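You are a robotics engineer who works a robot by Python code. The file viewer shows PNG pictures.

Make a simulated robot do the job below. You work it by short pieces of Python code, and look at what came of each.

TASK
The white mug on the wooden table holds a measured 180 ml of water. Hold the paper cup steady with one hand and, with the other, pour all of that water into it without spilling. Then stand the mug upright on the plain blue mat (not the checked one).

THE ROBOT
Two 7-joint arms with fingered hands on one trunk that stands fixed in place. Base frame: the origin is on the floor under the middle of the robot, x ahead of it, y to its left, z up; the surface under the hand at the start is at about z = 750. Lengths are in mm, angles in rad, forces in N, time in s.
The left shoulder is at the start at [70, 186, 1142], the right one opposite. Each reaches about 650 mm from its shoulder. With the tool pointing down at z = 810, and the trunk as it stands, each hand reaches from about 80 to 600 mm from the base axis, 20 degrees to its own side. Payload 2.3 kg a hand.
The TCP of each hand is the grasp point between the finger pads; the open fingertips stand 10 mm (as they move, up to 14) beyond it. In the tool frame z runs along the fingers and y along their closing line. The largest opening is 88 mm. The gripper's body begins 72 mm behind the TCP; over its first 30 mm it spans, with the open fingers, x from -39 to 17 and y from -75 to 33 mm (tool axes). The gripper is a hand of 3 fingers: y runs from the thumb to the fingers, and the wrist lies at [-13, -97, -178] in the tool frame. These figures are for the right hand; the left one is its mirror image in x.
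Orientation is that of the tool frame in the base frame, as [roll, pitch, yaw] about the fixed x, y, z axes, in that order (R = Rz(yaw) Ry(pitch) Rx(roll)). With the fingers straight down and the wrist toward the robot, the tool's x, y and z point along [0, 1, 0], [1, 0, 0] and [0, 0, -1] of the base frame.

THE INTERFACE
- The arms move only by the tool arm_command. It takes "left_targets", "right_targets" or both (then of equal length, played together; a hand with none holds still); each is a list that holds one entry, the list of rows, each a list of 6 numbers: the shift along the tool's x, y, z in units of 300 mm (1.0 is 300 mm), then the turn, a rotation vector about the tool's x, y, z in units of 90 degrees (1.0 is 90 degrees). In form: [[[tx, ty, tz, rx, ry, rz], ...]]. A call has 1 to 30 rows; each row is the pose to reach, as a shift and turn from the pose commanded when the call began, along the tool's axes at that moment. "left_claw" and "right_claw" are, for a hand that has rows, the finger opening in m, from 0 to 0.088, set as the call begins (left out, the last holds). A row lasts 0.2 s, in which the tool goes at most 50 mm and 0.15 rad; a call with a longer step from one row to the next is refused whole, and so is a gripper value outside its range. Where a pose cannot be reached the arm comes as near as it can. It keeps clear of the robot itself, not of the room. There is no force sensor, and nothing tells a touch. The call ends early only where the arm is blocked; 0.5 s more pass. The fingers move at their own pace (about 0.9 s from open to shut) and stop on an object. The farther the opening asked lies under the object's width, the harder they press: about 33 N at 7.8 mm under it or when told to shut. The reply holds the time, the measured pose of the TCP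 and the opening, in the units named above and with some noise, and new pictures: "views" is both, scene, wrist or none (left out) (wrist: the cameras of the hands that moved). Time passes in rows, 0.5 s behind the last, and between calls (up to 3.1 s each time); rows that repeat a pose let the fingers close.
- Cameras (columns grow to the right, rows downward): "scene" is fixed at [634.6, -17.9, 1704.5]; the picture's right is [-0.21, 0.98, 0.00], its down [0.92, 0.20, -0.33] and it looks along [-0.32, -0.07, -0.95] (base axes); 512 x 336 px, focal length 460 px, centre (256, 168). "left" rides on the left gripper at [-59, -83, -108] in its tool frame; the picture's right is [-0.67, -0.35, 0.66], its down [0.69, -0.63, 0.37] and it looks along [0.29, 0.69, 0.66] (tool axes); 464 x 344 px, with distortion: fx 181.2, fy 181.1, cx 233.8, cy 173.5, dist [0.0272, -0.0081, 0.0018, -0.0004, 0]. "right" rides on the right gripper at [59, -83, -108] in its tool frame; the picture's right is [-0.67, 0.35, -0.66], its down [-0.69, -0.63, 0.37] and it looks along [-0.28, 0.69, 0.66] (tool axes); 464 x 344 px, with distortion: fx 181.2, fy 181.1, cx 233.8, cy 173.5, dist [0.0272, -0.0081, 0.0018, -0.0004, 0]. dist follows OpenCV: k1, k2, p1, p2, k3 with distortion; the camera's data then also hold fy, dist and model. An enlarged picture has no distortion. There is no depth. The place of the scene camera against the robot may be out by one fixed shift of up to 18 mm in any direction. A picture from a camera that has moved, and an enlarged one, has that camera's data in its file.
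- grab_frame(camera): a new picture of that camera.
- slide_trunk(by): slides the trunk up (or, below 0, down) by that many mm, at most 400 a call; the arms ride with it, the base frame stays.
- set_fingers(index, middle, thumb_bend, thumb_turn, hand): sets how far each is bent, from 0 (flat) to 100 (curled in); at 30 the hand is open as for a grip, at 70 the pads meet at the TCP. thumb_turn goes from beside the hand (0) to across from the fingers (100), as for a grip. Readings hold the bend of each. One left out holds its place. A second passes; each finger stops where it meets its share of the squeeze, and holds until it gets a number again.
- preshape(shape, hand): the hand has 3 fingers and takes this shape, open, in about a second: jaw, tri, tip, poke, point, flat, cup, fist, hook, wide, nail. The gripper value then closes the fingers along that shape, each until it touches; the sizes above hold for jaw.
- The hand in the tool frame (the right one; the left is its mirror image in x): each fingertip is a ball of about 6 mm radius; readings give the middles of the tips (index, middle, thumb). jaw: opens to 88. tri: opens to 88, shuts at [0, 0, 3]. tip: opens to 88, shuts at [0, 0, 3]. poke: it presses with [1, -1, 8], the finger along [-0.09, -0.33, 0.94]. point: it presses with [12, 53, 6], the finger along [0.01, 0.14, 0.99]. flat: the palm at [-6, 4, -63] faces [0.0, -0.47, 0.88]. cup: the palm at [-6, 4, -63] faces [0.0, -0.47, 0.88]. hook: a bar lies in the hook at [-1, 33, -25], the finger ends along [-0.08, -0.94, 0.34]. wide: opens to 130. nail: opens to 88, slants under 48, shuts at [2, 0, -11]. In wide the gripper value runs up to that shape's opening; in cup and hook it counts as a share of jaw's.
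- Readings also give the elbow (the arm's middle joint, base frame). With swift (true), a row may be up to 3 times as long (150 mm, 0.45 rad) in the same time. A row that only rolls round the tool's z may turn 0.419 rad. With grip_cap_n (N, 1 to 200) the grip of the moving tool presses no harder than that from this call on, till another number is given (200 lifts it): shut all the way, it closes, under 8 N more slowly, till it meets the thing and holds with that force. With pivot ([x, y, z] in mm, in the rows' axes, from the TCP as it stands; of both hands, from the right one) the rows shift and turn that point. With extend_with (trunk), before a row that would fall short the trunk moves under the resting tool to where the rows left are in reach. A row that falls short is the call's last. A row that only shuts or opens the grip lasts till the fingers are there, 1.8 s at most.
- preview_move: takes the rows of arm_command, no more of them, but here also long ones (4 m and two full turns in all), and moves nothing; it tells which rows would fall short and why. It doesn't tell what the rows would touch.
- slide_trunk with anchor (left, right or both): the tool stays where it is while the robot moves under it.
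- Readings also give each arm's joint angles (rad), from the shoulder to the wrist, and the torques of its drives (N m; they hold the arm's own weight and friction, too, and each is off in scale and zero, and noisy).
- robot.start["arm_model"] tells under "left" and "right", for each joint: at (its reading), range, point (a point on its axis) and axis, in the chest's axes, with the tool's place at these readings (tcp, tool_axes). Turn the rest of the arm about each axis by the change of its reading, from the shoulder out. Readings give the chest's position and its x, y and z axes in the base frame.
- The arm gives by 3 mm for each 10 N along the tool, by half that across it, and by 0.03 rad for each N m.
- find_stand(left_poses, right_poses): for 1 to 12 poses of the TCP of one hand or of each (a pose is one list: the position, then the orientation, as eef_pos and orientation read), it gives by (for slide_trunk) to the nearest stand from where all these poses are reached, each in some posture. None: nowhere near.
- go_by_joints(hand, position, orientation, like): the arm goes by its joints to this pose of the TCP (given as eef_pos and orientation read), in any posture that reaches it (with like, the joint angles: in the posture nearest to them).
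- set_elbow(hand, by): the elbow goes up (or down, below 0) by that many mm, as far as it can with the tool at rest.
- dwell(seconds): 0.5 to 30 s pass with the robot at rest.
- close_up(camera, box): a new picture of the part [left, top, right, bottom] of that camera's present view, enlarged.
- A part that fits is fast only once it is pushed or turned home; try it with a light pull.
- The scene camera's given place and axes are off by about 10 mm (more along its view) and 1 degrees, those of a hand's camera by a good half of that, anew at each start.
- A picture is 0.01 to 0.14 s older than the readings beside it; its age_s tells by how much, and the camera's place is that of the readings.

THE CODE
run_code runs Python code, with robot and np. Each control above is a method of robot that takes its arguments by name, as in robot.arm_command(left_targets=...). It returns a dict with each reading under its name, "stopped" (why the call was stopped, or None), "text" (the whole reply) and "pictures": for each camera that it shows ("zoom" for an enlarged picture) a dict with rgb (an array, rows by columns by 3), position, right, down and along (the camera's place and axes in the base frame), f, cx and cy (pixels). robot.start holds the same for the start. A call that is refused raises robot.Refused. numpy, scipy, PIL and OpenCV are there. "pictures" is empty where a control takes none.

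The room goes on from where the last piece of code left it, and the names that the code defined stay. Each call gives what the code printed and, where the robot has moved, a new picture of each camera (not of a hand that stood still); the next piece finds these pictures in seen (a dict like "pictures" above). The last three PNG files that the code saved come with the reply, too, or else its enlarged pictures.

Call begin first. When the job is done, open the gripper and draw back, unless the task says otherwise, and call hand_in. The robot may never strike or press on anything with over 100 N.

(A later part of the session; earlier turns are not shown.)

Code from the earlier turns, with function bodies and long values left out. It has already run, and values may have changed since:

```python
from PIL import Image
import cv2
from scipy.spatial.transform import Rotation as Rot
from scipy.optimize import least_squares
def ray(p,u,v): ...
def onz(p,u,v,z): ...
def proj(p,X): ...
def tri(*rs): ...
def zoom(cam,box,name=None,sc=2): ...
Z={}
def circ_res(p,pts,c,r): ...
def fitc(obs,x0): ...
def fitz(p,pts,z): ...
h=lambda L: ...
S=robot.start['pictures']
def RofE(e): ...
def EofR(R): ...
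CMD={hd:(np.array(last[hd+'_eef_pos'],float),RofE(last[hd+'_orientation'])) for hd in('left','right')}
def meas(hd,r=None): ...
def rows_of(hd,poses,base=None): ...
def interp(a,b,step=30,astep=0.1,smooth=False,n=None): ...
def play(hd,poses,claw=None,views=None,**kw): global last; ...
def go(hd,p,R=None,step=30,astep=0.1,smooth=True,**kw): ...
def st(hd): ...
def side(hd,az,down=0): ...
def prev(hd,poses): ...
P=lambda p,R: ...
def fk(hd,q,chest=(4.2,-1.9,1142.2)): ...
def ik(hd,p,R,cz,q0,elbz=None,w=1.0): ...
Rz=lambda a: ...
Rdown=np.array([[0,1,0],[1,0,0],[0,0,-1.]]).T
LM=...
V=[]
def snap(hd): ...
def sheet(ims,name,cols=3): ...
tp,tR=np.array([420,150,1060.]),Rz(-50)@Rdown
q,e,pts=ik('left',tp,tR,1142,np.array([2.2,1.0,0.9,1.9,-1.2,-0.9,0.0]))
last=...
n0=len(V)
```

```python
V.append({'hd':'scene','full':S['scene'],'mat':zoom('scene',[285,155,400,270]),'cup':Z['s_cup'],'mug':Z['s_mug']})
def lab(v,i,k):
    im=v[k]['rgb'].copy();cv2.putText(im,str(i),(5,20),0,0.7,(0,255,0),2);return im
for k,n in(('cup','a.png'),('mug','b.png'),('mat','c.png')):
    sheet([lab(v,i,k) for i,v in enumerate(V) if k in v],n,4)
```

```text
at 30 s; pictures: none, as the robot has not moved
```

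View /workdir/runs/start0/a.png

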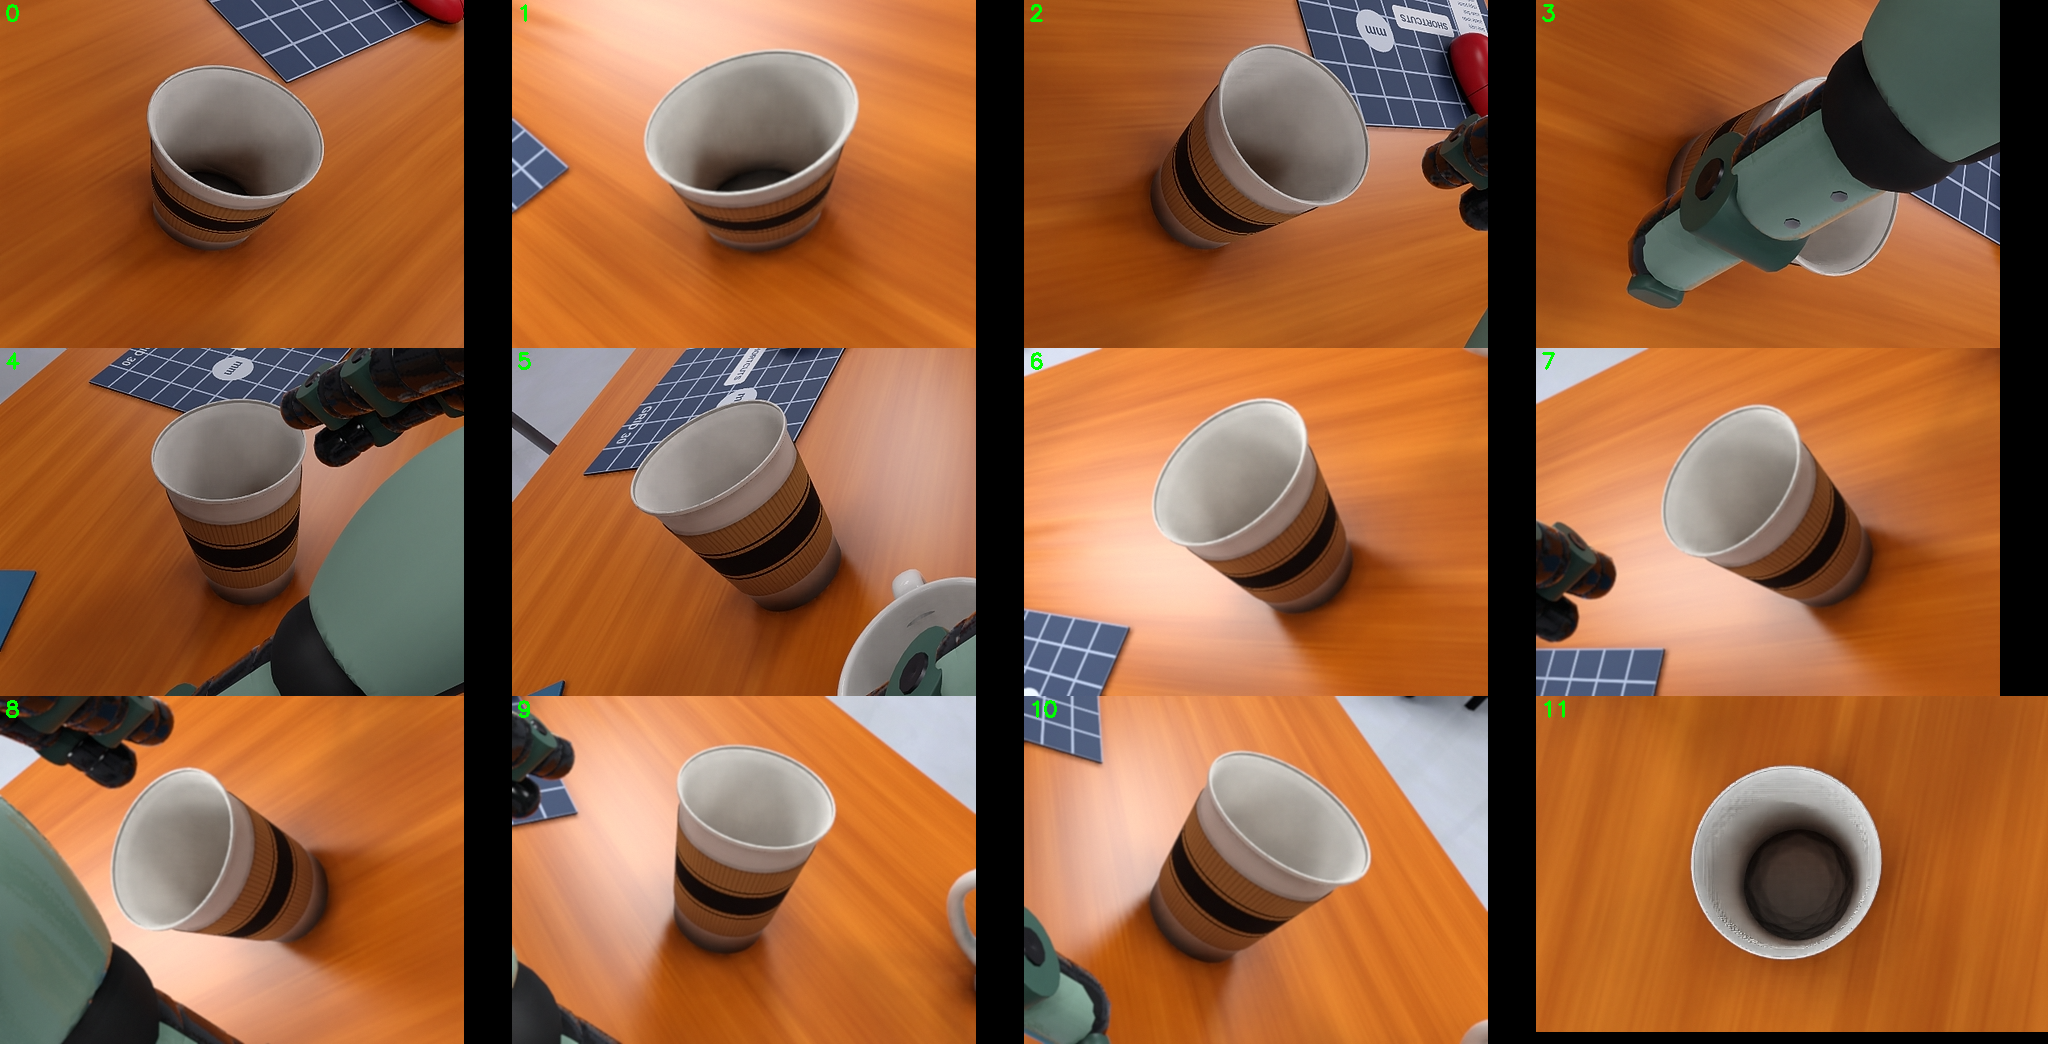

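View /workdir/runs/start0/b.png

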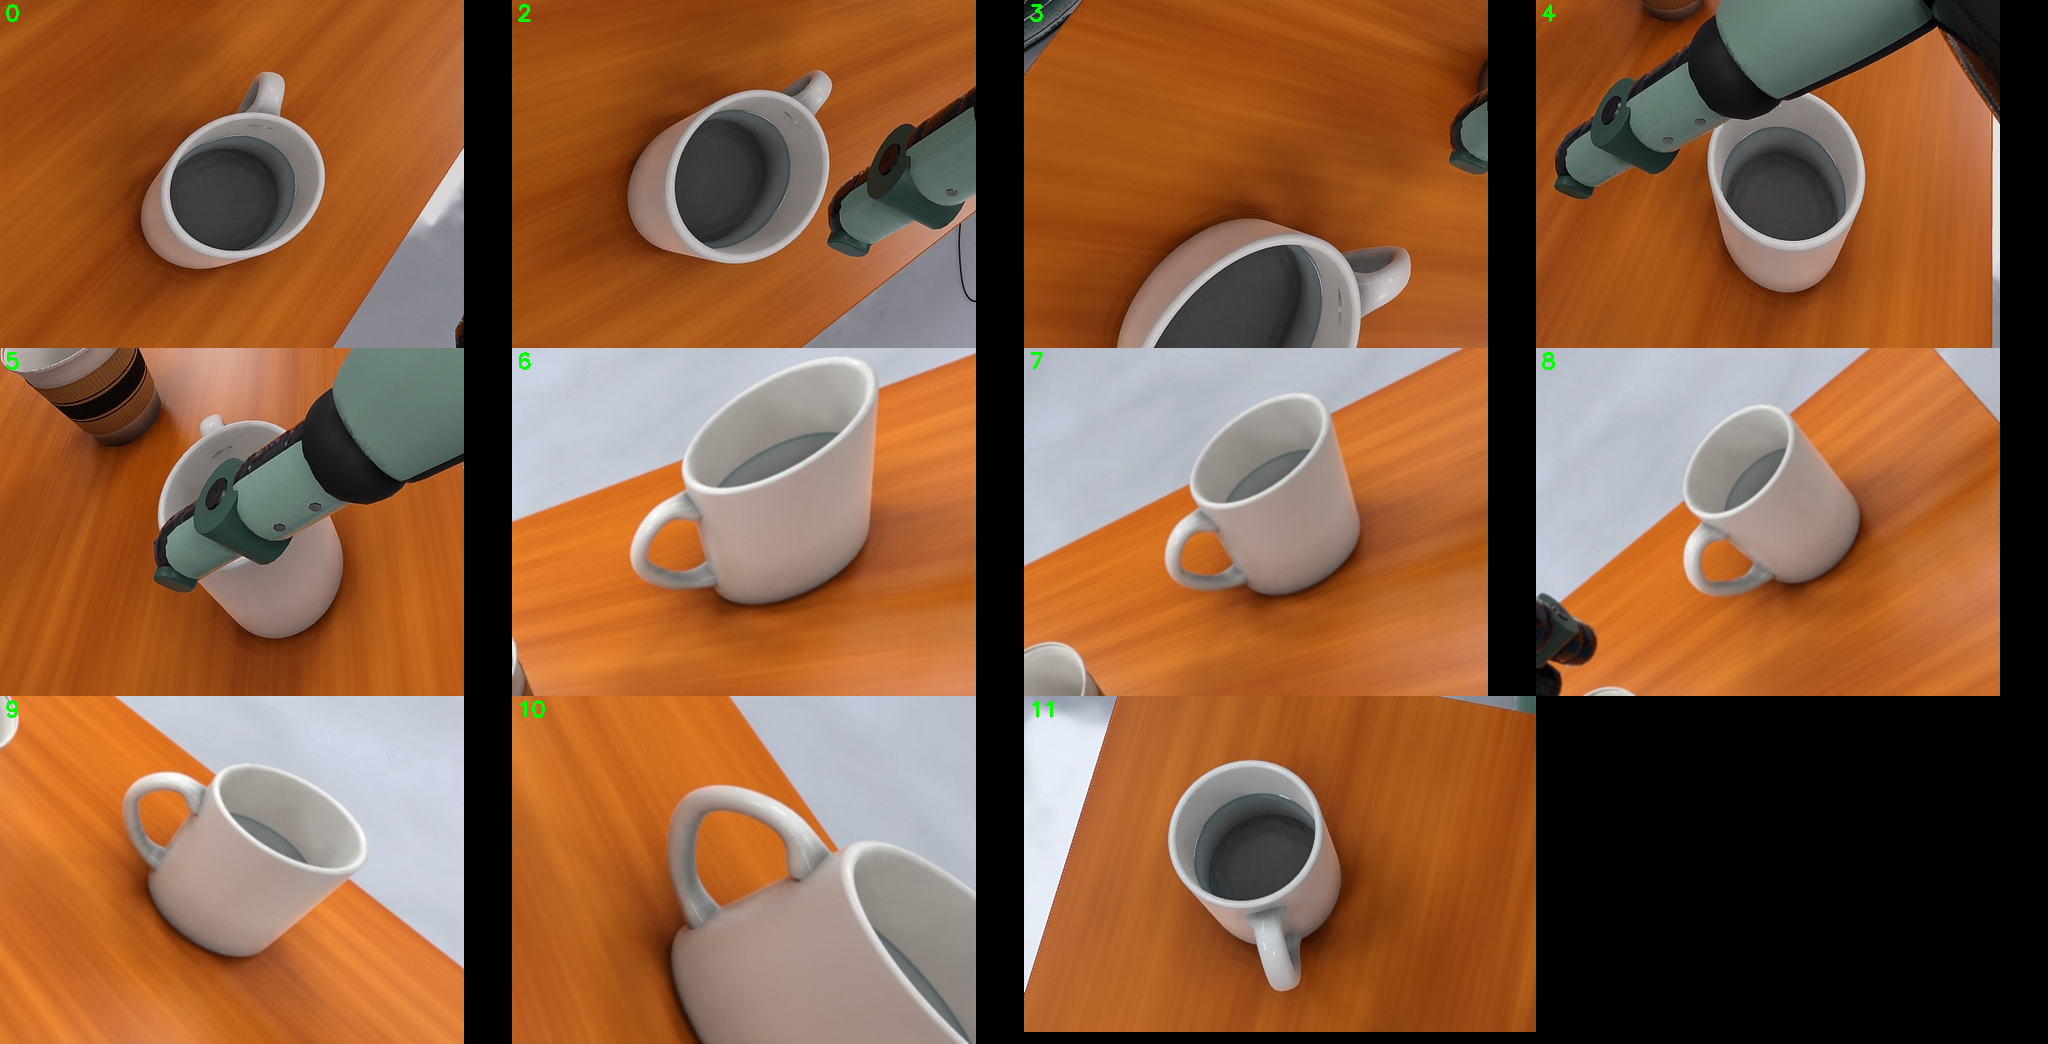

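View /workdir/runs/start0/c.png

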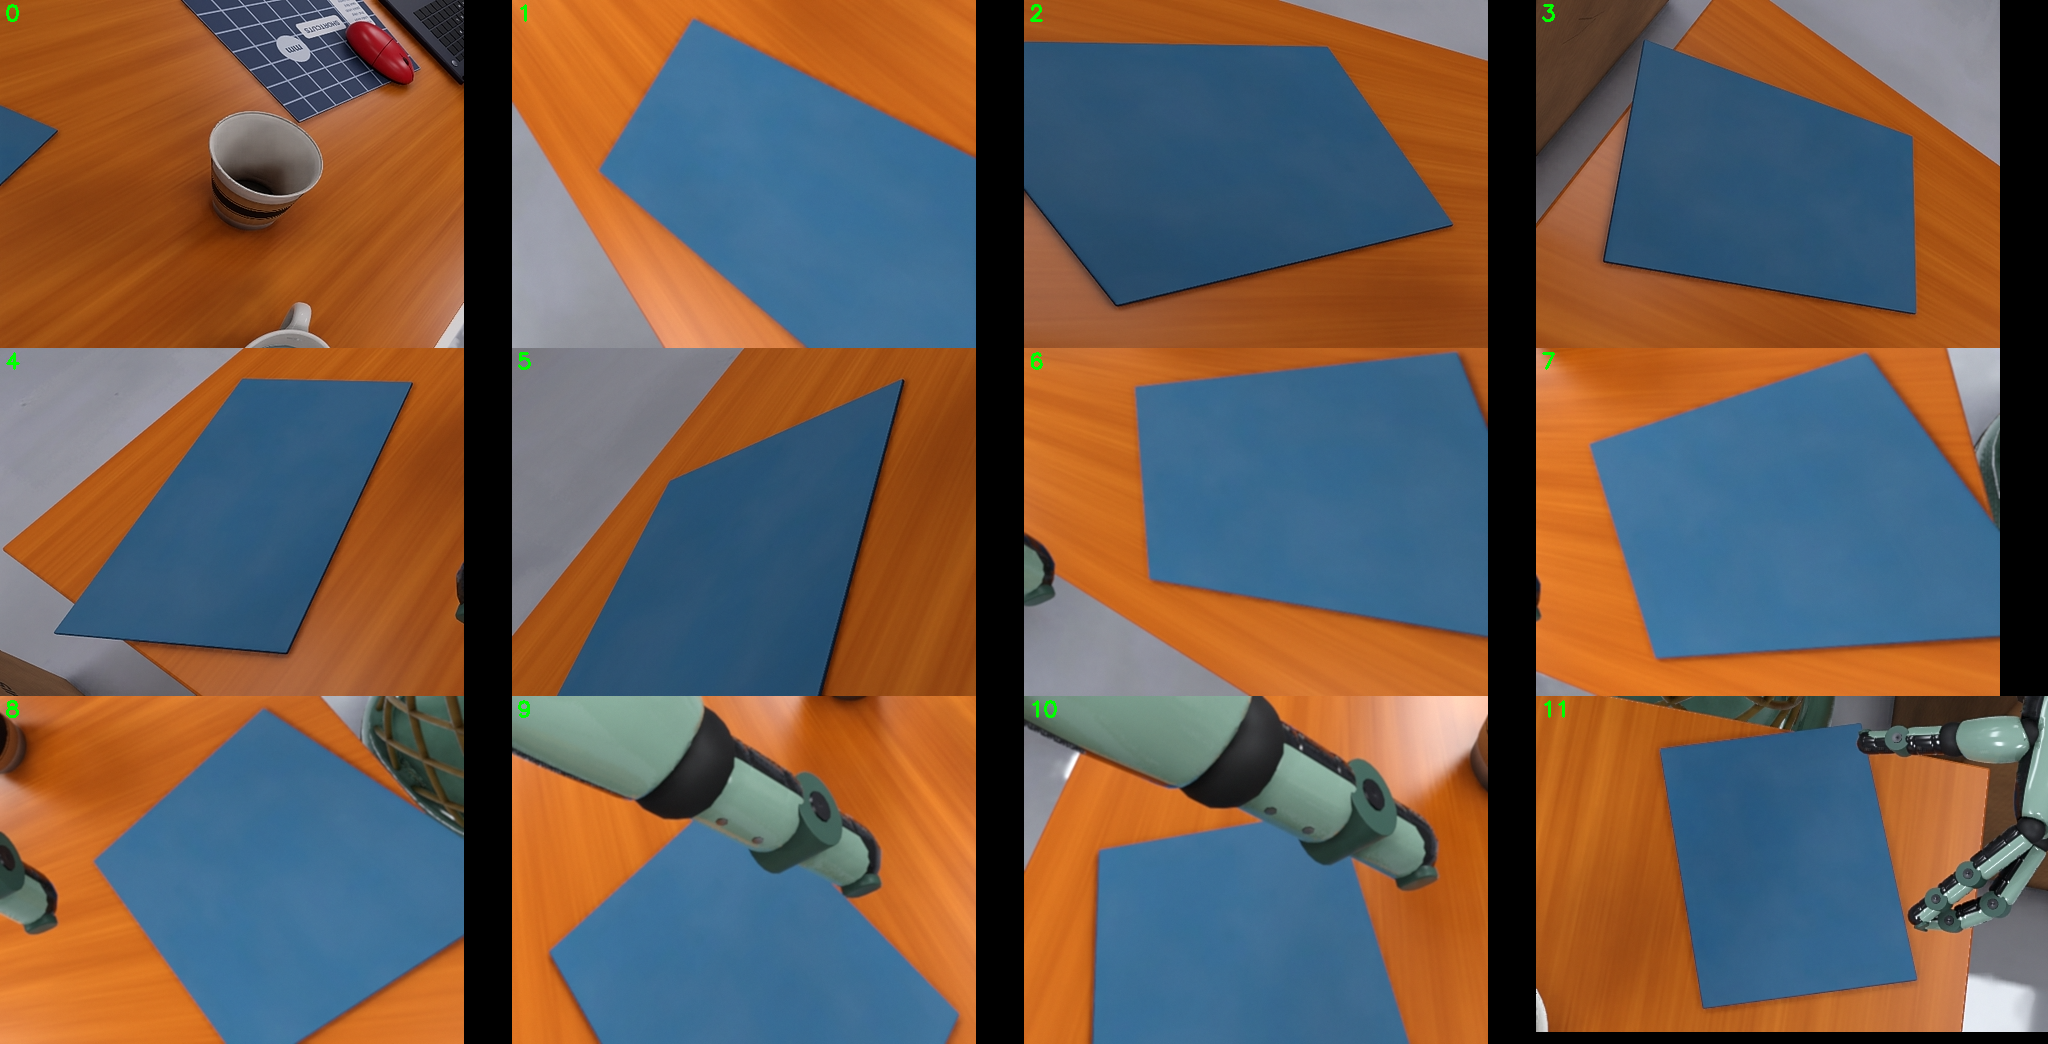

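```python
T=lambda uv:(uv[0]%512,uv[1]%348)
pt_obs=[]
for i,d in {0:dict(D=(57,130)),1:dict(D=(694,18),C=(600,170)),2:dict(C=(1327,47),D=(1452,224),A=(1117,303)),3:dict(B=(1644,40),C=(1912,137),D=(1915,312),A=(1604,260)),4:dict(C=(242,379),D=(411,382),A=(287,651),B=(55,632)),5:dict(D=(902,380),C=(669,482)),6:dict(D=(1135,387),C=(1151,579),A=(1456,351)),7:dict(D=(1590,444),C=(1658,658),A=(1867,353)),8:dict(D=(94,861),A=(265,708)),9:dict(C=(550,953),A=(959,1015)),10:dict(C=(1099,851)),11:dict(A=(1661,749),D=(1703,1008),C=(1916,979),B=(1859,723))}.items():
    for k,uv in d.items(): pt_obs.append((i,k,ray(V[i]['mat'],*T(uv))))
for i,k,uv in[(0,'E',(287,81)),(1,'E',(568,168)),(6,'E',(1130,627)),(7,'E',(1664,649)),(9,'E',(577,813)),(10,'E',(1102,763)),(4,'F',(90,382)),(5,'F',(585,474))]:
    pt_obs.append((i,k,ray(V[i]['cup'],*T(uv))))
for i,k,uv in[(0,'F',(68,57)),(0,'G',(112,323.5))]: pt_obs.append((i,k,ray(V[i]['full'],*uv)))
for i,k,uv in[(7,'G',(405,24)),(8,'G',(308,79)),(9,'G',(906-464,262)),(11,'G',(146,130))]: pt_obs.append((i,k,ray(V[i]['full'],*uv)))
cr={0:[(212,66),(270,79),(323,145),(305,187),(262,197),(195,180),(148,115),(165,80)],1:[(775,50),(835,63),(858,103),(825,160),(735,195),(670,185),(645,147),(690,78)],2:[(1268,45),(1335,72),(1369,145),(1355,190),(1320,207),(1255,178),(1219,100),(1232,62)],4:[(235,401),(180,414),(152,456),(175,490),(220,501),(280,485)],5:[(752,401),(785,422),(770,462),(715,500),(660,516),(631,492),(655,448),(700,415)],6:[(1263,399),(1300,412),(1308,445),(1275,505),(1195,546),(1160,533),(1153,505),(1195,432)],7:[(1757,405),(1793,420),(1802,452),(1770,522),(1705,557),(1670,540),(1661,508),(1695,435)],8:[(188,768),(222,785),(233,830),(210,900),(160,931),(123,912),(111,868),(140,795)],9:[(733,745),(800,763),(835,808),(820,840),(780,849),(710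,828),(677,782),(695,753)],10:[(1241,751),(1320,783),(1370,852),(1360,878),(1335,884),(1255,850),(1208,780),(1217,758)],11:[(1787,766),(1882,862),(1787,959),(1691,863),(1854,795),(1720,931)]}
cb={0:[(215,249),(170,232),(250,238)],1:[(755,250),(715,238),(800,237)],2:[(1151,200),(1170,235),(1205,249)],4:[(248,604),(215,590),(285,590)],5:[(785,610),(825,597),(841,565)],6:[(1303,612),(1340,597),(1353,565)],7:[(1825,606),(1860,587),(1873,550)],8:[(328,893),(315,927),(290,940)],9:[(722,953),(685,937),(755,942)],10:[(1212,961),(1170,943),(1150,905)]}
mr={0:[(252,113),(305,132),(325,177),(300,230),(232,260),(180,240),(161,195),(190,138)],2:[(760,90),(810,112),(829,165),(805,230),(735,263),(685,240),(666,180),(695,118)],4:[(1865,175),(1845,228),(1793,250),(1735,222),(1708,160),(1840,115)],6:[(843,356),(878,380),(845,440),(770,484),(715,494),(682,470),(715,412),(780,370)],7:[(1302,393),(1331,418),(1305,470),(1230,511),(1190,485),(1225,425)],8:[(1762,405),(1793,432),(1770,490),(1715,521),(1683,487),(1710,428)],9:[(250,764),(325,788),(367,847),(325,876),(250,845),(213,787)],11:[(1250,760),(1323,830),(1243,908),(1168,838),(1303,781),(1190,887)]}
mb={0:[(141,215),(160,254),(200,269)],2:[(628,195),(640,232)],4:[(1787,293),(1745,275),(1825,275)],5:[(275,638),(320,620),(343,565)],6:[(750,604),(820,587),(860,555)],7:[(1280,595),(1330,575),(1358,540)],8:[(1795,583),(1840,560),(1859,520)],9:[(240,957),(185,937),(152,895)]}
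c_obs=[(i,nm,ray(V[i][k],*T(uv))) for nm,k,D in(('cr','cup',cr),('cb','cup',cb),('mr','mug',mr),('mb','mug',mb)) for i,L in D.items() for uv in L]
names='ABCDEFG';cams=['right','left','scene'];cn=['cr','cb','mr','mb']
def corr(x,i,rr,pv=True):
    v=V[i];j=cams.index(v['hd']);c=x[6*j:6*j+6]
    Rt=v['pose'][1] if 'pose' in v else np.eye(3)
    e=x[-6*len(V):][6*i:6*i+6]
    return rr[0]+Rt@c[:3]+e[:3],Rot.from_rotvec(Rt@c[3:]/1000+e[3:]/1000).apply(rr[1])
def res(x):
    P_=x[18:39].reshape(7,3);C=x[39:55].reshape(4,4);out=[]
    for i,k,rr in pt_obs:
        o,d=corr(x,i,rr);w=P_[names.index(k)]-o;out+=list(np.cross(w,d)/(1.5 if k in'FG' else 0.7))
    for i,k,rr in c_obs:
        o,d=corr(x,i,rr);c=C[cn.index(k)];X=o+d*(c[2]-o[2])/d[2];out.append((np.hypot(*(X[:2]-c[:2]))-c[3])/1.0)
    out+=list(x[:18]/np.array([4,4,4,7,7,7]*2+[14,14,14,14,14,14]))
    out+=list(x[-6*len(V):]/np.tile([.5,.5,.5,1.5,1.5,1.5],len(V)))
    out+=list((P_[:4,2]-P_[:4,2].mean())/0.3)
    return np.array(out)
x0=np.r_[np.zeros(18),np.ravel([[302,3,752],[253,148,752],[435,209,752],[485,69,752],[675,-24,752],[694,188,752],[277,-351,750]]),[545,-80,860,45,545,-80,750,31,405,-225,845,40,405,-225,752,38],np.zeros(6*len(V))]
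sol=least_squares(res,x0,loss='soft_l1');X=sol.x
np.set_printoptions(suppress=True,linewidth=150)
print(X[:18].reshape(3,6).round(1));print(X[18:39].reshape(7,3).round(1));print(X[39:55].reshape(4,4).round(1));print(np.sqrt((sol.fun**2).mean()),np.abs(sol.fun).max())
print(X[55:].reshape(-1,6).round(1))
```

```text
[[ -2.6   1.8   2.8   2.   -8.2   5.5]
 [  1.7   5.    8.2   6.8  10.7  -4.5]
 [ -9.5   5.6 -18.1  -9.6  -3.6   5.5]]
[[ 306.6   -3.3  753.4]
 [ 255.5  135.3  753.5]
 [ 432.5  200.6  753.4]
 [ 483.6   61.2  753.4]
 [ 670.4  -33.2  753.1]
 [ 692.9  176.5  749.4]
 [ 277.9 -351.3  747.9]]
[[ 543.1  -79.9  862.5   45. ]
 [ 544.   -80.4  749.2   29.1]
 [ 405.5 -228.5  844.9   40.1]
 [ 405.1 -228.4  753.6   37.4]]
0.70557958916927 4.236098678353315
[[ 0.3  0.2  0.1  1.2 -0.6  0.7]
 [ 0.1  0.3  0.5  0.9 -0.8  0.3]
 [-0.  -0.  -0.2 -0.6  0.3 -0.2]
 [-0.   0.2  0.1  0.8  0.2  0.5]
 [-0.5  0.1 -0.2  0.   1.2  0.3]
 [-0.1 -0.2 -0.2 -1.6  1.  -0.4]
 [-0.2 -0.4  0.1 -1.8  0.3 -0.3]
 [ 0.3  0.4 -0.2  2.3  0.1  0.5]
 [ 0.1 -0.1 -0.   0.2 -0.8 -0.3]
 [-0.1 -0.1 -0.1  0.3  0.4 -0.3]
 [ 0.1 -0.3  0.3 -1.3 -0.7  0.1]
 [-0.   0.  -0.  -0.1 -0.   0.1]]
at 30 s; pictures: none, as the robot has not moved
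```

```python
CAL={c:X[6*j:6*j+6].copy() for j,c in enumerate(cams)}
def cp(p,hd,Rt=None):
    if hd=='scene': Rt=np.eye(3)
    elif Rt is None: Rt=meas(hd)[1]
    c=CAL[hd];Q=Rot.from_rotvec(Rt@c[3:]/1000).as_matrix();q=dict(p)
    q['position']=p['position']+Rt@c[:3]
    for k in('right','down','along'): q[k]=Q@p[k]
    return q
def cv_(i,k): return cp(V[i][k],V[i]['hd'],V[i]['pose'][1] if 'pose' in V[i] else None)
MUG=np.array([405.3,-228.5]);CUP=np.array([543.3,-80.1]);MAT=np.array([369.5,98.5])
for i,uv in[(0,(270,76)),(2,(822,78)),(11,(1285,986))]:
    for z in(810,820):
        w=onz(cv_(i,'mug'),*T(uv),z)[:2]-MUG;print(i,z,np.degrees(np.arctan2(w[1],w[0])).round(1),np.hypot(*w).round(1))
# water edge on inner wall
for i,L in{0:[(245,135),(295,185),(280,152)],2:[(790,165),(770,120)],4:[(1780,127),(1845,190)],11:[(1262,794),(1195,860)]}.items():
    for uv in L:
        o,d=ray(cv_(i,'mug'),*T(uv));ts=np.linspace(100,1100,5000);Pn=o+ts[:,None]*d;rr=np.hypot(*(Pn[:,:2]-MUG).T);j=np.where(rr<36)[0];print(i,Pn[j[-1],2].round(1),end='; ')
print()
print('inner',fitz(cv_(2,'mug'),[T(u) for u in[(760,97),(822,165),(735,255),(675,180),(700,122),(803,222)]],846))
for cz in(1000,950,900,850):
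  for az,dn in((-30,15),(-45,15),(-60,15),(-45,25),(-60,25)):
    R=side('left',az,dn);q,e,pts=ik('left',np.r_[CUP,800]+R[:,2]*5,R,cz,np.array([1.5,0.5,0.8,1.0,-0.8,0.3,0.2]),elbz=1000)
    print('L',cz,az,dn,q.round(2),round(e,1),'elb',pts[3].round(),'wr',pts[5].round(),round(np.linalg.norm(pts[5]-pts[1])))
```

```text
0 810 26.4 72.9
0 820 27.8 69.5
2 810 25.9 74.8
2 820 27.7 70.0
11 810 27.0 74.8
11 820 27.8 77.3
0 798.2; 0 800.0; 0 798.5; 2 803.6; 2 805.2; 4 805.3; 4 804.8; 11 800.6; 11 796.2; 
inner (array([ 404.7, -228.5,   36.4]), np.float64(0.7))
L 1000 -30 15 [ 1.4  -0.4   0.82  0.88  0.4   1.29  0.43] 0.3 elb [268.  80. 949.] wr [347. -79. 833.] 418
L 1000 -45 15 [ 1.64 -0.4   0.45  1.16  0.42  1.06  0.82] 0.0 elb [277.  87. 994.] wr [354. -28. 832.] 393
L 1000 -60 15 [ 1.66 -0.24  0.45  1.24 -0.01  0.91  0.98] 0.0 elb [291. 121. 999.] wr [374.  19. 832.] 385
L 1000 -45 25 [ 1.65 -0.27  0.71  1.2   0.47  1.02  0.42] 0.0 elb [287. 110. 999.] wr [360. -34. 862.] 389
L 1000 -60 25 [ 1.65 -0.08  0.75  1.28  0.12  0.8   0.45] 0.0 elb [ 297.  151. 1000.] wr [378.  12. 862.] 380
L 950 -30 15 [ 1.66 -0.4   0.77  1.09  0.62  1.3   0.47] 0.2 elb [275.  81. 952.] wr [347. -79. 833.] 401
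L 950 -45 15 [ 1.87 -0.4   0.49  1.33  0.52  1.03  0.83] 0.0 elb [273.  86. 992.] wr [354. -28. 832.] 375
L 950 -60 15 [ 1.89 -0.27  0.42  1.4   0.09  0.88  1.04] 0.0 elb [283. 115. 998.] wr [374.  19. 832.] 366
L 950 -45 25 [ 1.89 -0.29  0.68  1.33  0.64  0.97  0.45] 0.0 elb [280. 106. 999.] wr [360. -34. 862.] 374
L 950 -60 25 [ 1.87 -0.1   0.69  1.41  0.26  0.76  0.5 ] 0.0 elb [ 291.  148. 1000.] wr [378.  12. 862.] 365
L 900 -30 15 [ 1.89 -0.4   0.77  1.2   0.79  1.27  0.47] 0.2 elb [269.  81. 949.] wr [347. -79. 833.] 389
L 900 -45 15 [ 2.09 -0.4   0.51  1.43  0.63  0.95  0.82] 0.0 elb [259.  85. 984.] wr [354. -28. 832.] 362
L 900 -60 15 [ 2.14 -0.37  0.33  1.5   0.16  0.78  1.23] 0.0 elb [259.  95. 994.] wr [374.  19. 832.] 353
L 900 -45 25 [ 2.16 -0.38  0.56  1.4   0.86  0.81  0.52] 0.0 elb [253.  88. 999.] wr [360. -34. 862.] 366
L 900 -60 25 [ 2.12 -0.18  0.58  1.48  0.39  0.65  0.63] 0.0 elb [270. 132. 999.] wr [378.  12. 862.] 356
L 850 -30 15 [ 2.1  -0.4   0.78  1.25  0.96  1.19  0.42] 0.2 elb [255.  81. 938.] wr [347. -79. 833.] 383
L 850 -45 15 [ 2.29 -0.4   0.53  1.48  0.76  0.83  0.78] 0.1 elb [238.  85. 970.] wr [354. -28. 833.] 356
L 850 -60 15 [ 2.32 -0.36  0.35  1.55  0.19  0.66  1.26] 0.1 elb [239.  96. 977.] wr [374.  19. 833.] 347
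L 850 -45 25 [ 2.35 -0.4   0.54  1.42  1.04  0.67  0.43] 0.0 elb [230.  85. 980.] wr [360. -34. 862.] 364
L 850 -60 25 [ 2.38 -0.35  0.39  1.5   0.39  0.43  0.96] 0.0 elb [232.  99. 988.] wr [378.  12. 862.] 354
at 30 s; pictures: none, as the robot has not moved
```

```python
def toolview(hd,cam='scene',x=0,ext=(-110,110,-170,60),s=2.5,circ=None):
    p,R=meas(hd);ys=np.arange(ext[0],ext[1],1/s);zs=np.arange(ext[3],ext[2],-1/s)
    Y,Zz=np.meshgrid(ys,zs);W=p+np.stack([np.full_like(Y,x),Y,Zz],-1).reshape(-1,3)@R.T
    f=cp(robot.grab_frame(camera=cam)['pictures'][cam],cam);uv=proj(f,W[::97]);H_,W_=f['rgb'].shape[:2]
    l,t=np.maximum(uv.min(0),0);r,b=np.minimum(uv.max(0),[W_,H_])
    z=cp(zoom(cam,[int(l),int(t),int(r),int(b)]),cam);m=proj(z,W).reshape(*Y.shape,2).astype(np.float32)
    im=cv2.remap(z['rgb'],m[...,0],m[...,1],cv2.INTER_CUBIC)
    px=lambda y,z:(int((y-ext[0])*s),int((ext[3]-z)*s))
    for g in range(-200,200,20):
        for g2 in range(-200,200,20): cv2.circle(im,px(g,g2),2 if(g or g2) else 4,(255,255,0),-1)
    for t_ in last[hd+'_fingertips']: cv2.circle(im,px(t_[1],t_[2]),int(6*s),(255,0,0),1)
    if circ: cv2.circle(im,px(*circ[:2]),int(circ[2]*s),(255,0,255),1)
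    return im
go('right',(380,-260,980),side('right',55,12))
last=robot.dwell(seconds=0.5);a=toolview('right',circ=(0,-8,40))
last=robot.preshape(shape='wide',hand='right');print(last['right_fingertips'],last['right_bend'],last['right_grip_width']);b=toolview('right',circ=(0,-8,40))
play('right',[CMD['right']]*5,claw=0.078);print(last['right_fingertips'],last['right_bend'],last['right_grip_width']);c=toolview('right',circ=(0,-8,40))
sheet([a,b,c],'a.png')
```

```text
[[5.9, 69.2, -9.6], [-8.5, 70.0, -10.4], [-1.7, -69.8, -11.7]] [13.0, 16.0, 0.0, 100.0] 126.1
[[5.5, 44.2, 3.7], [-8.3, 45.1, 2.3], [-0.2, -45.6, 2.2]] [34.0, 34.0, 35.0, 98.0] 78.5
at 35 s; pictures: scene, right, a.png
```

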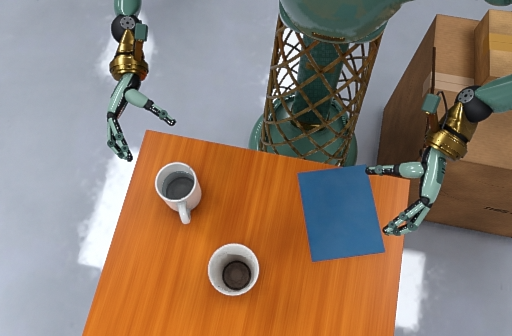

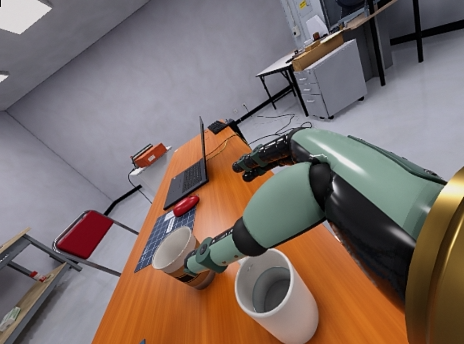

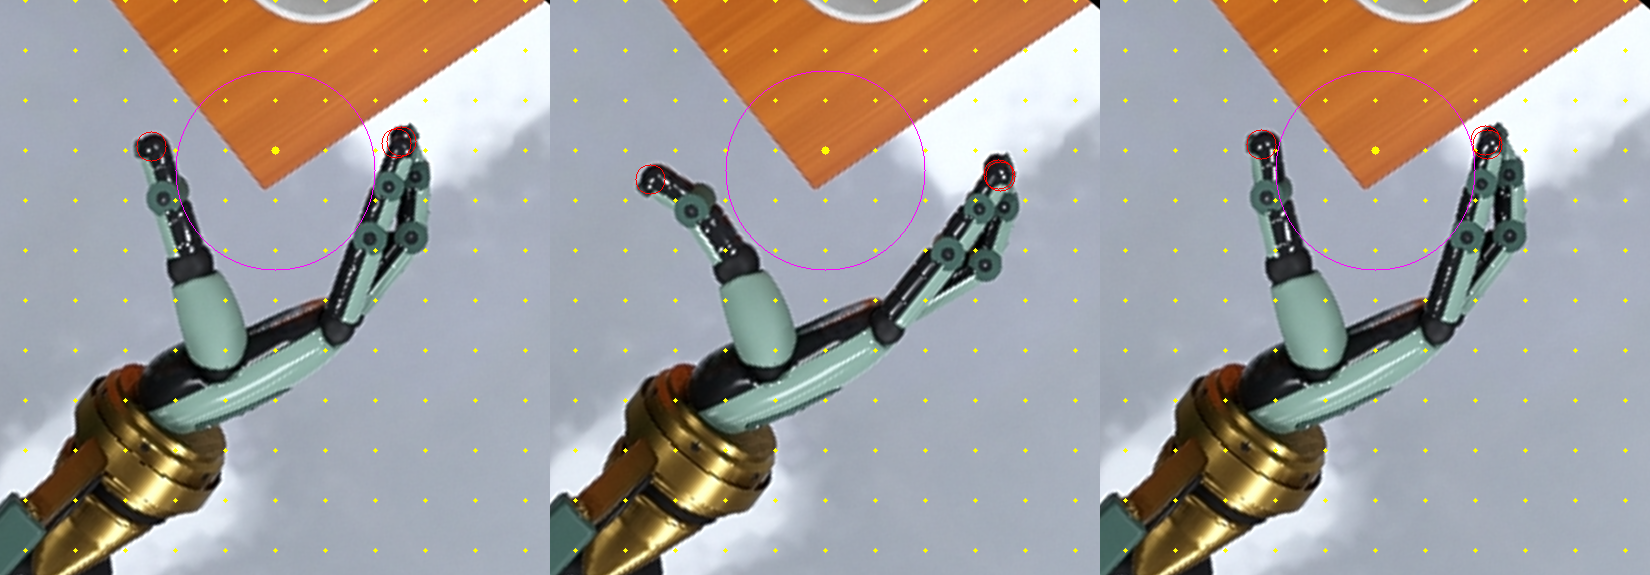

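```python
def caps(hd,p,R,pts=None):
    L=[((0,-48,0),(0,-30,-80),12),((-2,48,0),(-5,50,-35),16),((-5,50,-35),(-8,25,-72),18),((-10,20,-72),(-13,-50,-112),28),((-13,-55,-122),(-13,-65,-135),39),((-13,-65,-135),(-13,-97,-178),32),((59,-83,-108),(65,-98,-123),22),((59,-83,-108),(-13,-64,-134),10)]
    m=np.array([1 if hd=='right' else -1,1,1])
    o=[(p+R@(m*a),p+R@(m*b),r) for a,b,r in L]
    if pts is not None: o+=[(pts[5],pts[3],42),(pts[3],pts[1],48)]
    return o
def cpts(C):
    t=np.linspace(0,1,10)[:,None];return np.concatenate([np.c_[a+(b-a)*t,np.full(10,r)] for a,b,r in C])
def dist(A,B):
    D=np.linalg.norm(A[:,None,:3]-B[None,:,:3],axis=2)-A[:,None,3]-B[None,:,3];i,j=np.unravel_index(D.argmin(),D.shape);return round(D.min()),int(i//10),int(j//10)
ang=np.linspace(0,2*np.pi,60,endpoint=False)
def cyl(c,R,prof): return np.concatenate([np.c_[c+np.c_[r*np.cos(ang),r*np.sin(ang),np.full(60,z)]@R.T,np.zeros(60)] for z,r in prof])
cupP=cyl(np.r_[CUP,750],np.eye(3),[(z,29.5+15.5*z/112.5) for z in np.linspace(0,112.5,12)])
u=lambda az:np.array([np.cos(np.radians(az)),np.sin(np.radians(az)),0])
HM=96.
def pour_pose(th,psi,beta,dn,gh,back,hgt,dz=0):
    # mug frame: origin base centre, z axis; returns tool pose, mug pose
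    d=u(psi);Q=Rot.from_rotvec(np.cross([0,0,1],d)*np.radians(th)).as_matrix()
    lip=np.r_[CUP,862.5+hgt]-back*d
    base=lip-Q@(38*d+[0,0,HM])
    R0=side('right',psi-beta,dn)
    return base+Q@(np.array([0,0,gh])+dz*R0[:,2]),Q@R0,base,Q
def hg(th): return np.interp(th,[0,30,45,55,65,80,90,120],[70,55,36,28,22,16,14,14])
def bk(th): return np.interp(th,[0,30,45,55,90,120],[60,35,20,18,15,8])
for cz in(1000,950):
  RL=side('left',-75,18);pL=np.r_[CUP,800];qL,e,ptsL=ik('left',pL,RL,cz,np.array([1.5,0.3,0.6,1.2,-0.3,0.6,0.5]),elbz=950);print('left',cz,qL.round(2),e,ptsL[3].round(),ptsL[5].round());A=cpts(caps('left',pL,RL,ptsL))
  for psi,beta in((90,20),(95,45),(80,30),(110,45)):
    q=np.array([1.8,1.0,0.8,1.5,-0.8,0.2,0.2]);print(' psi',psi,beta)
    for th in(0,50,75,95,115):
        p,R,b,Q=pour_pose(th,psi,beta,15,46,bk(th),hg(th));q,e,pts=ik('right',p,R,cz,q,elbz=cz+30)
        B=cpts(caps('right',p,R,pts));M=cyl(b,Q,[(z,40) for z in np.linspace(0,HM,25)])
        print('  ',th,q.round(2),round(e,1),'wr',pts[5].round(),round(np.linalg.norm(pts[5]-pts[1])),'LR',dist(A,B),'cupR',dist(cupP,B)[::2],'cupM',dist(cupP,M)[0],'LM',dist(A,M)[:2])
```

```text
left 1000 [ 1.4   0.19  1.09  1.19 -0.54  0.47  0.53] 0.0003301712405780494 [293. 207. 950.] [405.  62. 843.]
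 psi 90 20
   0 [ 1.88  0.91  0.7   1.49  1.46 -0.41 -1.4 ] 0.0 wr [ 392. -309.  916.] 355 LR (84, 0, 0) cupR (40, 0) cupM 13 LM (56, 0)
   50 [ 1.8   0.9   1.31  1.7   0.92  0.71 -1.63] 0.0 wr [ 392. -220. 1014.] 325 LR (74, 0, 0) cupR (31, 0) cupM 6 LM (72, 0)
   75 [ 1.74  0.71  1.51  1.69  0.8   1.17 -1.88] 0.0 wr [ 392. -156. 1040.] 326 LR (66, 6, 6) cupR (34, 0) cupM 8 LM (73, 0)
   95 [ 1.71  0.49  1.57  1.61  0.66  1.47 -2.09] 0.0 wr [ 392.  -95. 1047.] 339 LR (34, 6, 6) cupR (39, 0) cupM 15 LM (69, 0)
   115 [ 1.71  0.25  1.54  1.45  0.52  1.66 -2.3 ] 0.0 wr [ 392.  -32. 1037.] 359 LR (4, 6, 6) cupR (46, 0) cupM 26 LM (63, 6)
 psi 95 45
   0 [ 1.87  0.91  0.77  1.78 -0.41  0.63  0.56] 0.0 wr [ 365. -250.  916.] 313 LR (76, 0, 0) cupR (22, 0) cupM 13 LM (59, 0)
   50 [ 1.82  0.84  1.05  1.9   0.08  0.97 -0.76] 0.0 wr [ 360. -188.  956.] 293 LR (60, 0, 0) cupR (12, 0) cupM 6 LM (74, 0)
   75 [ 1.79  0.74  1.15  1.92  0.12  1.19 -1.23] 0.0 wr [ 357. -153.  966.] 291 LR (31, 6, 6) cupR (18, 0) cupM 8 LM (74, 0)
   95 [ 1.77  0.62  1.2   1.9   0.11  1.35 -1.56] 0.0 wr [ 354. -119.  971.] 293 LR (10, 6, 6) cupR (23, 0) cupM 15 LM (70, 0)
   115 [ 1.75  0.48  1.21  1.85  0.08  1.49 -1.88] 0.0 wr [350. -81. 968.] 301 LR (-6, 6, 6) cupR (31, 0) cupM 26 LM (64, 6)
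 psi 80 30
   0 [ 1.91  0.99  0.75  1.93 -0.39  0.7   0.49] 0.0 wr [ 339. -248.  916.] 289 LR (74, 0, 0) cupR (33, 0) cupM 13 LM (49, 0)
   50 [ 1.8   0.84  1.25  1.96  0.47  1.13 -1.04] 0.0 wr [ 353. -171.  992.] 284 LR (62, 0, 0) cupR (23, 0) cupM 6 LM (66, 0)
   75 [ 1.74  0.64  1.41  1.86  0.53  1.46 -1.48] 0.0 wr [ 363. -118. 1013.] 301 LR (33, 6, 6) cupR (28, 0) cupM 8 LM (71, 0)
   95 [ 1.72  0.43  1.46  1.7   0.49  1.66 -1.8 ] 0.0 wr [ 371.  -68. 1019.] 325 LR (6, 6, 6) cupR (32, 0) cupM 15 LM (67, 0)
   115 [ 1.72  0.2   1.42  1.49  0.43  1.77 -2.09] 0.0 wr [ 381.  -15. 1011.] 355 LR (-13, 6, 6) cupR (39, 0) cupM 26 LM (60, 6)
 psi 110 45
   0 [ 1.85  0.78  0.69  1.37 -1.4   0.41  1.6 ] 0.0 wr [ 415. -290.  916.] 370 LR (84, 0, 0) cupR (22, 0) cupM 13 LM (60, 1)
   50 [ 1.84  0.85  0.99  1.67 -0.11  0.47 -0.65] 0.0 wr [ 394. -232.  956.] 330 LR (69, 0, 0) cupR (12, 0) cupM 6 LM (75, 1)
   75 [ 1.81  0.83  1.1   1.77 -0.    0.71 -1.2 ] 0.0 wr [ 382. -199.  966.] 314 LR (61, 6, 6) cupR (18, 0) cupM 8 LM (74, 1)
   95 [ 1.79  0.76  1.15  1.85 -0.02  0.91 -1.55] 0.0 wr [ 370. -166.  971.] 302 LR (41, 6, 6) cupR (23, 0) cupM 15 LM (70, 1)
   115 [ 1.77  0.66  1.17  1.9  -0.07  1.1  -1.85] 0.0 wr [ 357. -131.  968.] 294 LR (26, 6, 6) cupR (31, 0) cupM 26 LM (69, 1)
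left 950 [ 1.63  0.2   0.97  1.35 -0.34  0.5   0.54] 0.00021668372360996178 [298. 211. 950.] [405.  62. 843.]
 psi 90 20
   0 [ 1.88  1.04  0.99  1.55  0.87 -0.16 -0.89] 0.0 wr [ 392. -309.  916.] 347 LR (84, 0, 0) cupR (40, 0) cupM 13 LM (56, 0)
   50 [ 1.76  0.89  1.58  1.66  1.07  0.89 -1.84] 0.0 wr [ 392. -220. 1014.] 331 LR (74, 0, 0) cupR (31, 0) cupM 6 LM (72, 0)
   75 [ 1.71  0.67  1.77  1.62  0.85  1.33 -2.08] 0.0 wr [ 392. -156. 1040.] 336 LR (66, 6, 6) cupR (34, 0) cupM 8 LM (73, 0)
   95 [ 1.68  0.45  1.83  1.53  0.64  1.59 -2.3 ] 0.0 wr [ 392.  -95. 1047.] 349 LR (34, 6, 6) cupR (39, 0) cupM 15 LM (69, 0)
   115 [ 1.68  0.21  1.8   1.39  0.43  1.74 -2.54] 0.0 wr [ 392.  -32. 1037.] 368 LR (4, 6, 6) cupR (46, 0) cupM 26 LM (63, 6)
 psi 95 45
   0 [ 1.88  1.02  1.01  1.84 -0.04  0.54  0.11] 0.0 wr [ 365. -250.  916.] 304 LR (76, 0, 0) cupR (22, 0) cupM 13 LM (59, 0)
   50 [ 1.8   0.9   1.3   1.92  0.29  0.98 -1.05] 0.0 wr [ 360. -188.  956.] 290 LR (60, 0, 0) cupR (12, 0) cupM 6 LM (74, 0)
   75 [ 1.76  0.79  1.4   1.93  0.27  1.2  -1.48] 0.0 wr [ 357. -153.  966.] 289 LR (31, 6, 6) cupR (18, 0) cupM 8 LM (74, 0)
   95 [ 1.74  0.66  1.45  1.91  0.21  1.36 -1.81] 0.0 wr [ 354. -119.  971.] 293 LR (10, 6, 6) cupR (23, 0) cupM 15 LM (70, 0)
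   115 [ 1.73  0.52  1.46  1.86  0.14  1.48 -2.11] 0.0 wr [350. -81. 968.] 300 LR (-6, 6, 6) cupR (31, 0) cupM 26 LM (64, 6)
 psi 80 30
   0 [ 1.93  1.1   0.98  1.99 -0.04  0.61  0.09] 0.0 wr [ 339. -248.  916.] 279 LR (74, 0, 0) cupR (33, 0) cupM 13 LM (49, 0)
   50 [ 1.76  0.86  1.52  1.94  0.62  1.22 -1.27] 0.0 wr [ 353. -171.  992.] 287 LR (62, 0, 0) cupR (23, 0) cupM 6 LM (66, 0)
   75 [ 1.71  0.63  1.66  1.82  0.58  1.55 -1.69] 0.0 wr [ 363. -118. 1013.] 307 LR (33, 6, 6) cupR (28, 0) cupM 8 LM (71, 0)
   95 [ 1.7   0.42  1.7   1.66  0.47  1.74 -2.02] 0.0 wr [ 371.  -68. 1019.] 331 LR (6, 6, 6) cupR (32, 0) cupM 15 LM (67, 0)
   115 [ 1.69  0.19  1.67  1.45  0.33  1.83 -2.33] 0.0 wr [ 381.  -15. 1011.] 360 LR (-13, 6, 6) cupR (39, 0) cupM 26 LM (60, 6)
 psi 110 45
   0 [ 1.67  0.96  1.27  1.44  0.15 -0.01 -0.23] 0.1 wr [ 415. -290.  916.] 362 LR (84, 0, 0) cupR (22, 0) cupM 13 LM (60, 1)
   50 [ 1.81  0.92  1.26  1.69  0.37  0.47 -1.21] 0.0 wr [ 394. -232.  956.] 327 LR (69, 0, 0) cupR (12, 0) cupM 6 LM (75, 1)
   75 [ 1.79  0.87  1.35  1.78  0.29  0.71 -1.57] 0.0 wr [ 382. -199.  966.] 313 LR (61, 6, 6) cupR (18, 0) cupM 8 LM (74, 1)
   95 [ 1.77  0.8   1.41  1.85  0.21  0.9  -1.85] 0.0 wr [ 370. -166.  971.] 302 LR (41, 6, 6) cupR (23, 0) cupM 15 LM (70, 1)
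   115 [ 1.75  0.71  1.43  1.9   0.11  1.07 -2.11] 0.0 wr [ 357. -131.  968.] 293 LR (26, 6, 6) cupR (31, 0) cupM 26 LM (69, 1)
at 35 s; pictures: none, as the robot has not moved
```

```python
cz=972
for azL in(-88,-95):
  RL=side('left',azL,18);pL=np.r_[CUP,800];qL,e,ptsL=ik('left',pL,RL,cz,np.array([1.5,0.3,0.6,1.2,-0.3,0.6,0.5]),elbz=950);print('left',qL.round(2),round(e,1),ptsL[3].round(),ptsL[5].round(),np.linalg.norm(ptsL[5]-ptsL[1]));A=cpts(caps('left',pL,RL,ptsL))
  for psi,beta in((105,42),(112,42)):
    q=np.array([1.8,1.0,0.8,1.5,-0.4,0.4,0.2]);print(' psi',psi,beta)
    for th in(0,25,50,75,95,115):
        p,R,b,Q=pour_pose(th,psi,beta,15,46,bk(th),hg(th));q,e,pts=ik('right',p,R,cz,q,elbz=cz+30)
        B=cpts(caps('right',p,R,pts));M=cyl(b,Q,[(z,40) for z in np.linspace(0,HM,25)])
        print('  ',th,q.round(2),round(e,1),'wr',pts[5].round(),round(np.linalg.norm(pts[5]-pts[1])),'LR',dist(A,B),'cupR',dist(cupP,B)[::2],'cupM',dist(cupP,M)[0],'LM',dist(A,M)[:2])
for nm,p,R in(('pre',np.r_[MUG,796]-90*u(50),side('right',50,15)),('pick',np.r_[MUG,796],side('right',50,15)),('place',np.r_[MAT,799],side('right',80,15)),('place',np.r_[MAT,799],side('right',95,15))):
    q,e,pts=ik('right',p,R,cz,np.array([1.8,1.0,0.8,1.5,-0.4,0.4,0.2]),elbz=cz);print(nm,q.round(2),round(e,1),pts[3].round(),pts[5].round())
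b1=zoom('scene',[370,0,512,240],'a.png');Image.fromarray(V[3]['full']['rgb'][:200,:232]).resize((928,800),Image.BICUBIC).save('b.png')
```

```text
left [ 1.54  0.17  0.93  1.05 -1.44  0.33  1.55] 0.0 [298. 205. 950.] [440.  89. 843.] 403.8073201763881
 psi 105 42
   0 [ 1.86  0.91  0.88  1.51 -1.15  0.24  1.22] 0.0 wr [ 403. -287.  916.] 352 LR (89, 0, 0) cupR (24, 0) cupM 13 LM (55, 1)
   25 [ 1.86  0.95  1.05  1.62  0.13  0.26 -0.5 ] 0.0 wr [ 397. -264.  949.] 337 LR (85, 0, 0) cupR (21, 0) cupM 17 LM (69, 1)
   50 [ 1.82  0.91  1.19  1.75  0.31  0.57 -1.1 ] 0.0 wr [ 386. -223.  963.] 318 LR (75, 0, 0) cupR (14, 0) cupM 6 LM (71, 1)
   75 [ 1.79  0.85  1.3   1.82  0.29  0.84 -1.52] 0.0 wr [ 376. -186.  976.] 306 LR (78, 6, 6) cupR (20, 0) cupM 8 LM (72, 1)
   95 [ 1.76  0.75  1.36  1.87  0.22  1.05 -1.81] 0.0 wr [ 366. -149.  981.] 299 LR (58, 6, 6) cupR (25, 0) cupM 15 LM (69, 1)
   115 [ 1.75  0.62  1.38  1.89  0.13  1.24 -2.08] 0.0 wr [ 355. -110.  977.] 296 LR (41, 6, 6) cupR (32, 0) cupM 26 LM (69, 1)
 psi 112 42
   0 [ 1.83  0.81  0.84  1.27  1.11 -0.34 -0.99] 0.0 wr [ 429. -302.  916.] 381 LR (93, 0, 0) cupR (24, 0) cupM 13 LM (50, 1)
   25 [ 1.8   0.9   1.1   1.42  0.66  0.02 -1.07] 0.0 wr [ 420. -280.  949.] 363 LR (89, 0, 0) cupR (21, 0) cupM 17 LM (64, 1)
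   50 [ 1.82  0.89  1.18  1.6   0.39  0.33 -1.22] 0.0 wr [ 404. -242.  963.] 339 LR (79, 0, 0) cupR (14, 0) cupM 6 LM (67, 1)
   75 [ 1.79  0.86  1.28  1.73  0.31  0.61 -1.58] 0.0 wr [ 390. -205.  976.] 321 LR (87, 0, 0) cupR (20, 0) cupM 8 LM (70, 1)
   95 [ 1.77  0.8   1.34  1.82  0.22  0.83 -1.84] 0.0 wr [ 376. -170.  981.] 307 LR (70, 6, 6) cupR (25, 0) cupM 15 LM (69, 1)
   115 [ 1.76  0.7   1.36  1.89  0.11  1.04 -2.08] 0.0 wr [ 360. -133.  977.] 296 LR (54, 6, 6) cupR (32, 0) cupM 26 LM (68, 1)
left [ 1.56  0.06  0.7   0.83 -1.83  0.52  2.12] 0.0 [299. 183. 952.] [462. 101. 843.] 421.14780043382905
 psi 105 42
   0 [ 1.86  0.91  0.88  1.51 -1.15  0.24  1.22] 0.0 wr [ 403. -287.  916.] 352 LR (93, 0, 0) cupR (24, 0) cupM 13 LM (50, 1)
   25 [ 1.86  0.95  1.05  1.62  0.13  0.26 -0.5 ] 0.0 wr [ 397. -264.  949.] 337 LR (89, 0, 0) cupR (21, 0) cupM 17 LM (64, 1)
   50 [ 1.82  0.91  1.19  1.75  0.31  0.57 -1.1 ] 0.0 wr [ 386. -223.  963.] 318 LR (79, 0, 0) cupR (14, 0) cupM 6 LM (67, 1)
   75 [ 1.79  0.85  1.3   1.82  0.29  0.84 -1.52] 0.0 wr [ 376. -186.  976.] 306 LR (87, 0, 0) cupR (20, 0) cupM 8 LM (70, 1)
   95 [ 1.76  0.75  1.36  1.87  0.22  1.05 -1.81] 0.0 wr [ 366. -149.  981.] 299 LR (70, 6, 6) cupR (25, 0) cupM 15 LM (69, 1)
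   115 [ 1.75  0.62  1.38  1.89  0.13  1.24 -2.08] 0.0 wr [ 355. -110.  977.] 296 LR (54, 6, 6) cupR (32, 0) cupM 26 LM (68, 1)
 psi 112 42
   0 [ 1.83  0.81  0.84  1.27  1.11 -0.34 -0.99] 0.0 wr [ 429. -302.  916.] 381 LR (96, 1, 0) cupR (24, 0) cupM 13 LM (45, 1)
   25 [ 1.8   0.9   1.1   1.42  0.66  0.02 -1.07] 0.0 wr [ 420. -280.  949.] 363 LR (92, 1, 0) cupR (21, 0) cupM 17 LM (59, 1)
   50 [ 1.82  0.89  1.18  1.6   0.39  0.33 -1.22] 0.0 wr [ 404. -242.  963.] 339 LR (83, 0, 0) cupR (14, 0) cupM 6 LM (63, 1)
   75 [ 1.79  0.86  1.28  1.73  0.31  0.61 -1.58] 0.0 wr [ 390. -205.  976.] 321 LR (90, 1, 0) cupR (20, 0) cupM 8 LM (68, 1)
   95 [ 1.77  0.8   1.34  1.82  0.22  0.83 -1.84] 0.0 wr [ 376. -170.  981.] 307 LR (83, 6, 6) cupR (25, 0) cupM 15 LM (68, 1)
   115 [ 1.76  0.7   1.36  1.89  0.11  1.04 -2.08] 0.0 wr [ 360. -133.  977.] 296 LR (68, 6, 6) cupR (32, 0) cupM 26 LM (67, 2)
pre [ 1.35  1.92  0.97  2.16 -1.67  0.5   1.14] 0.0 [   8. -408.  972.] [ 161. -369.  830.]
pick [ 2.21  1.45  0.1   2.23 -0.98  0.79  0.61] 0.0 [ 108. -413.  972.] [ 218. -300.  830.]
place [ 1.64  0.17  0.8   2.11 -0.38  1.25  0.49] 0.0 [ 299. -208.  972.] [244. -57. 833.]
place [ 1.64  0.33  0.82  1.99 -0.7   0.81  0.61] 0.0 [ 292. -245.  972.] [288. -84. 833.]
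at 35 s; pictures: a.png, b.png
```

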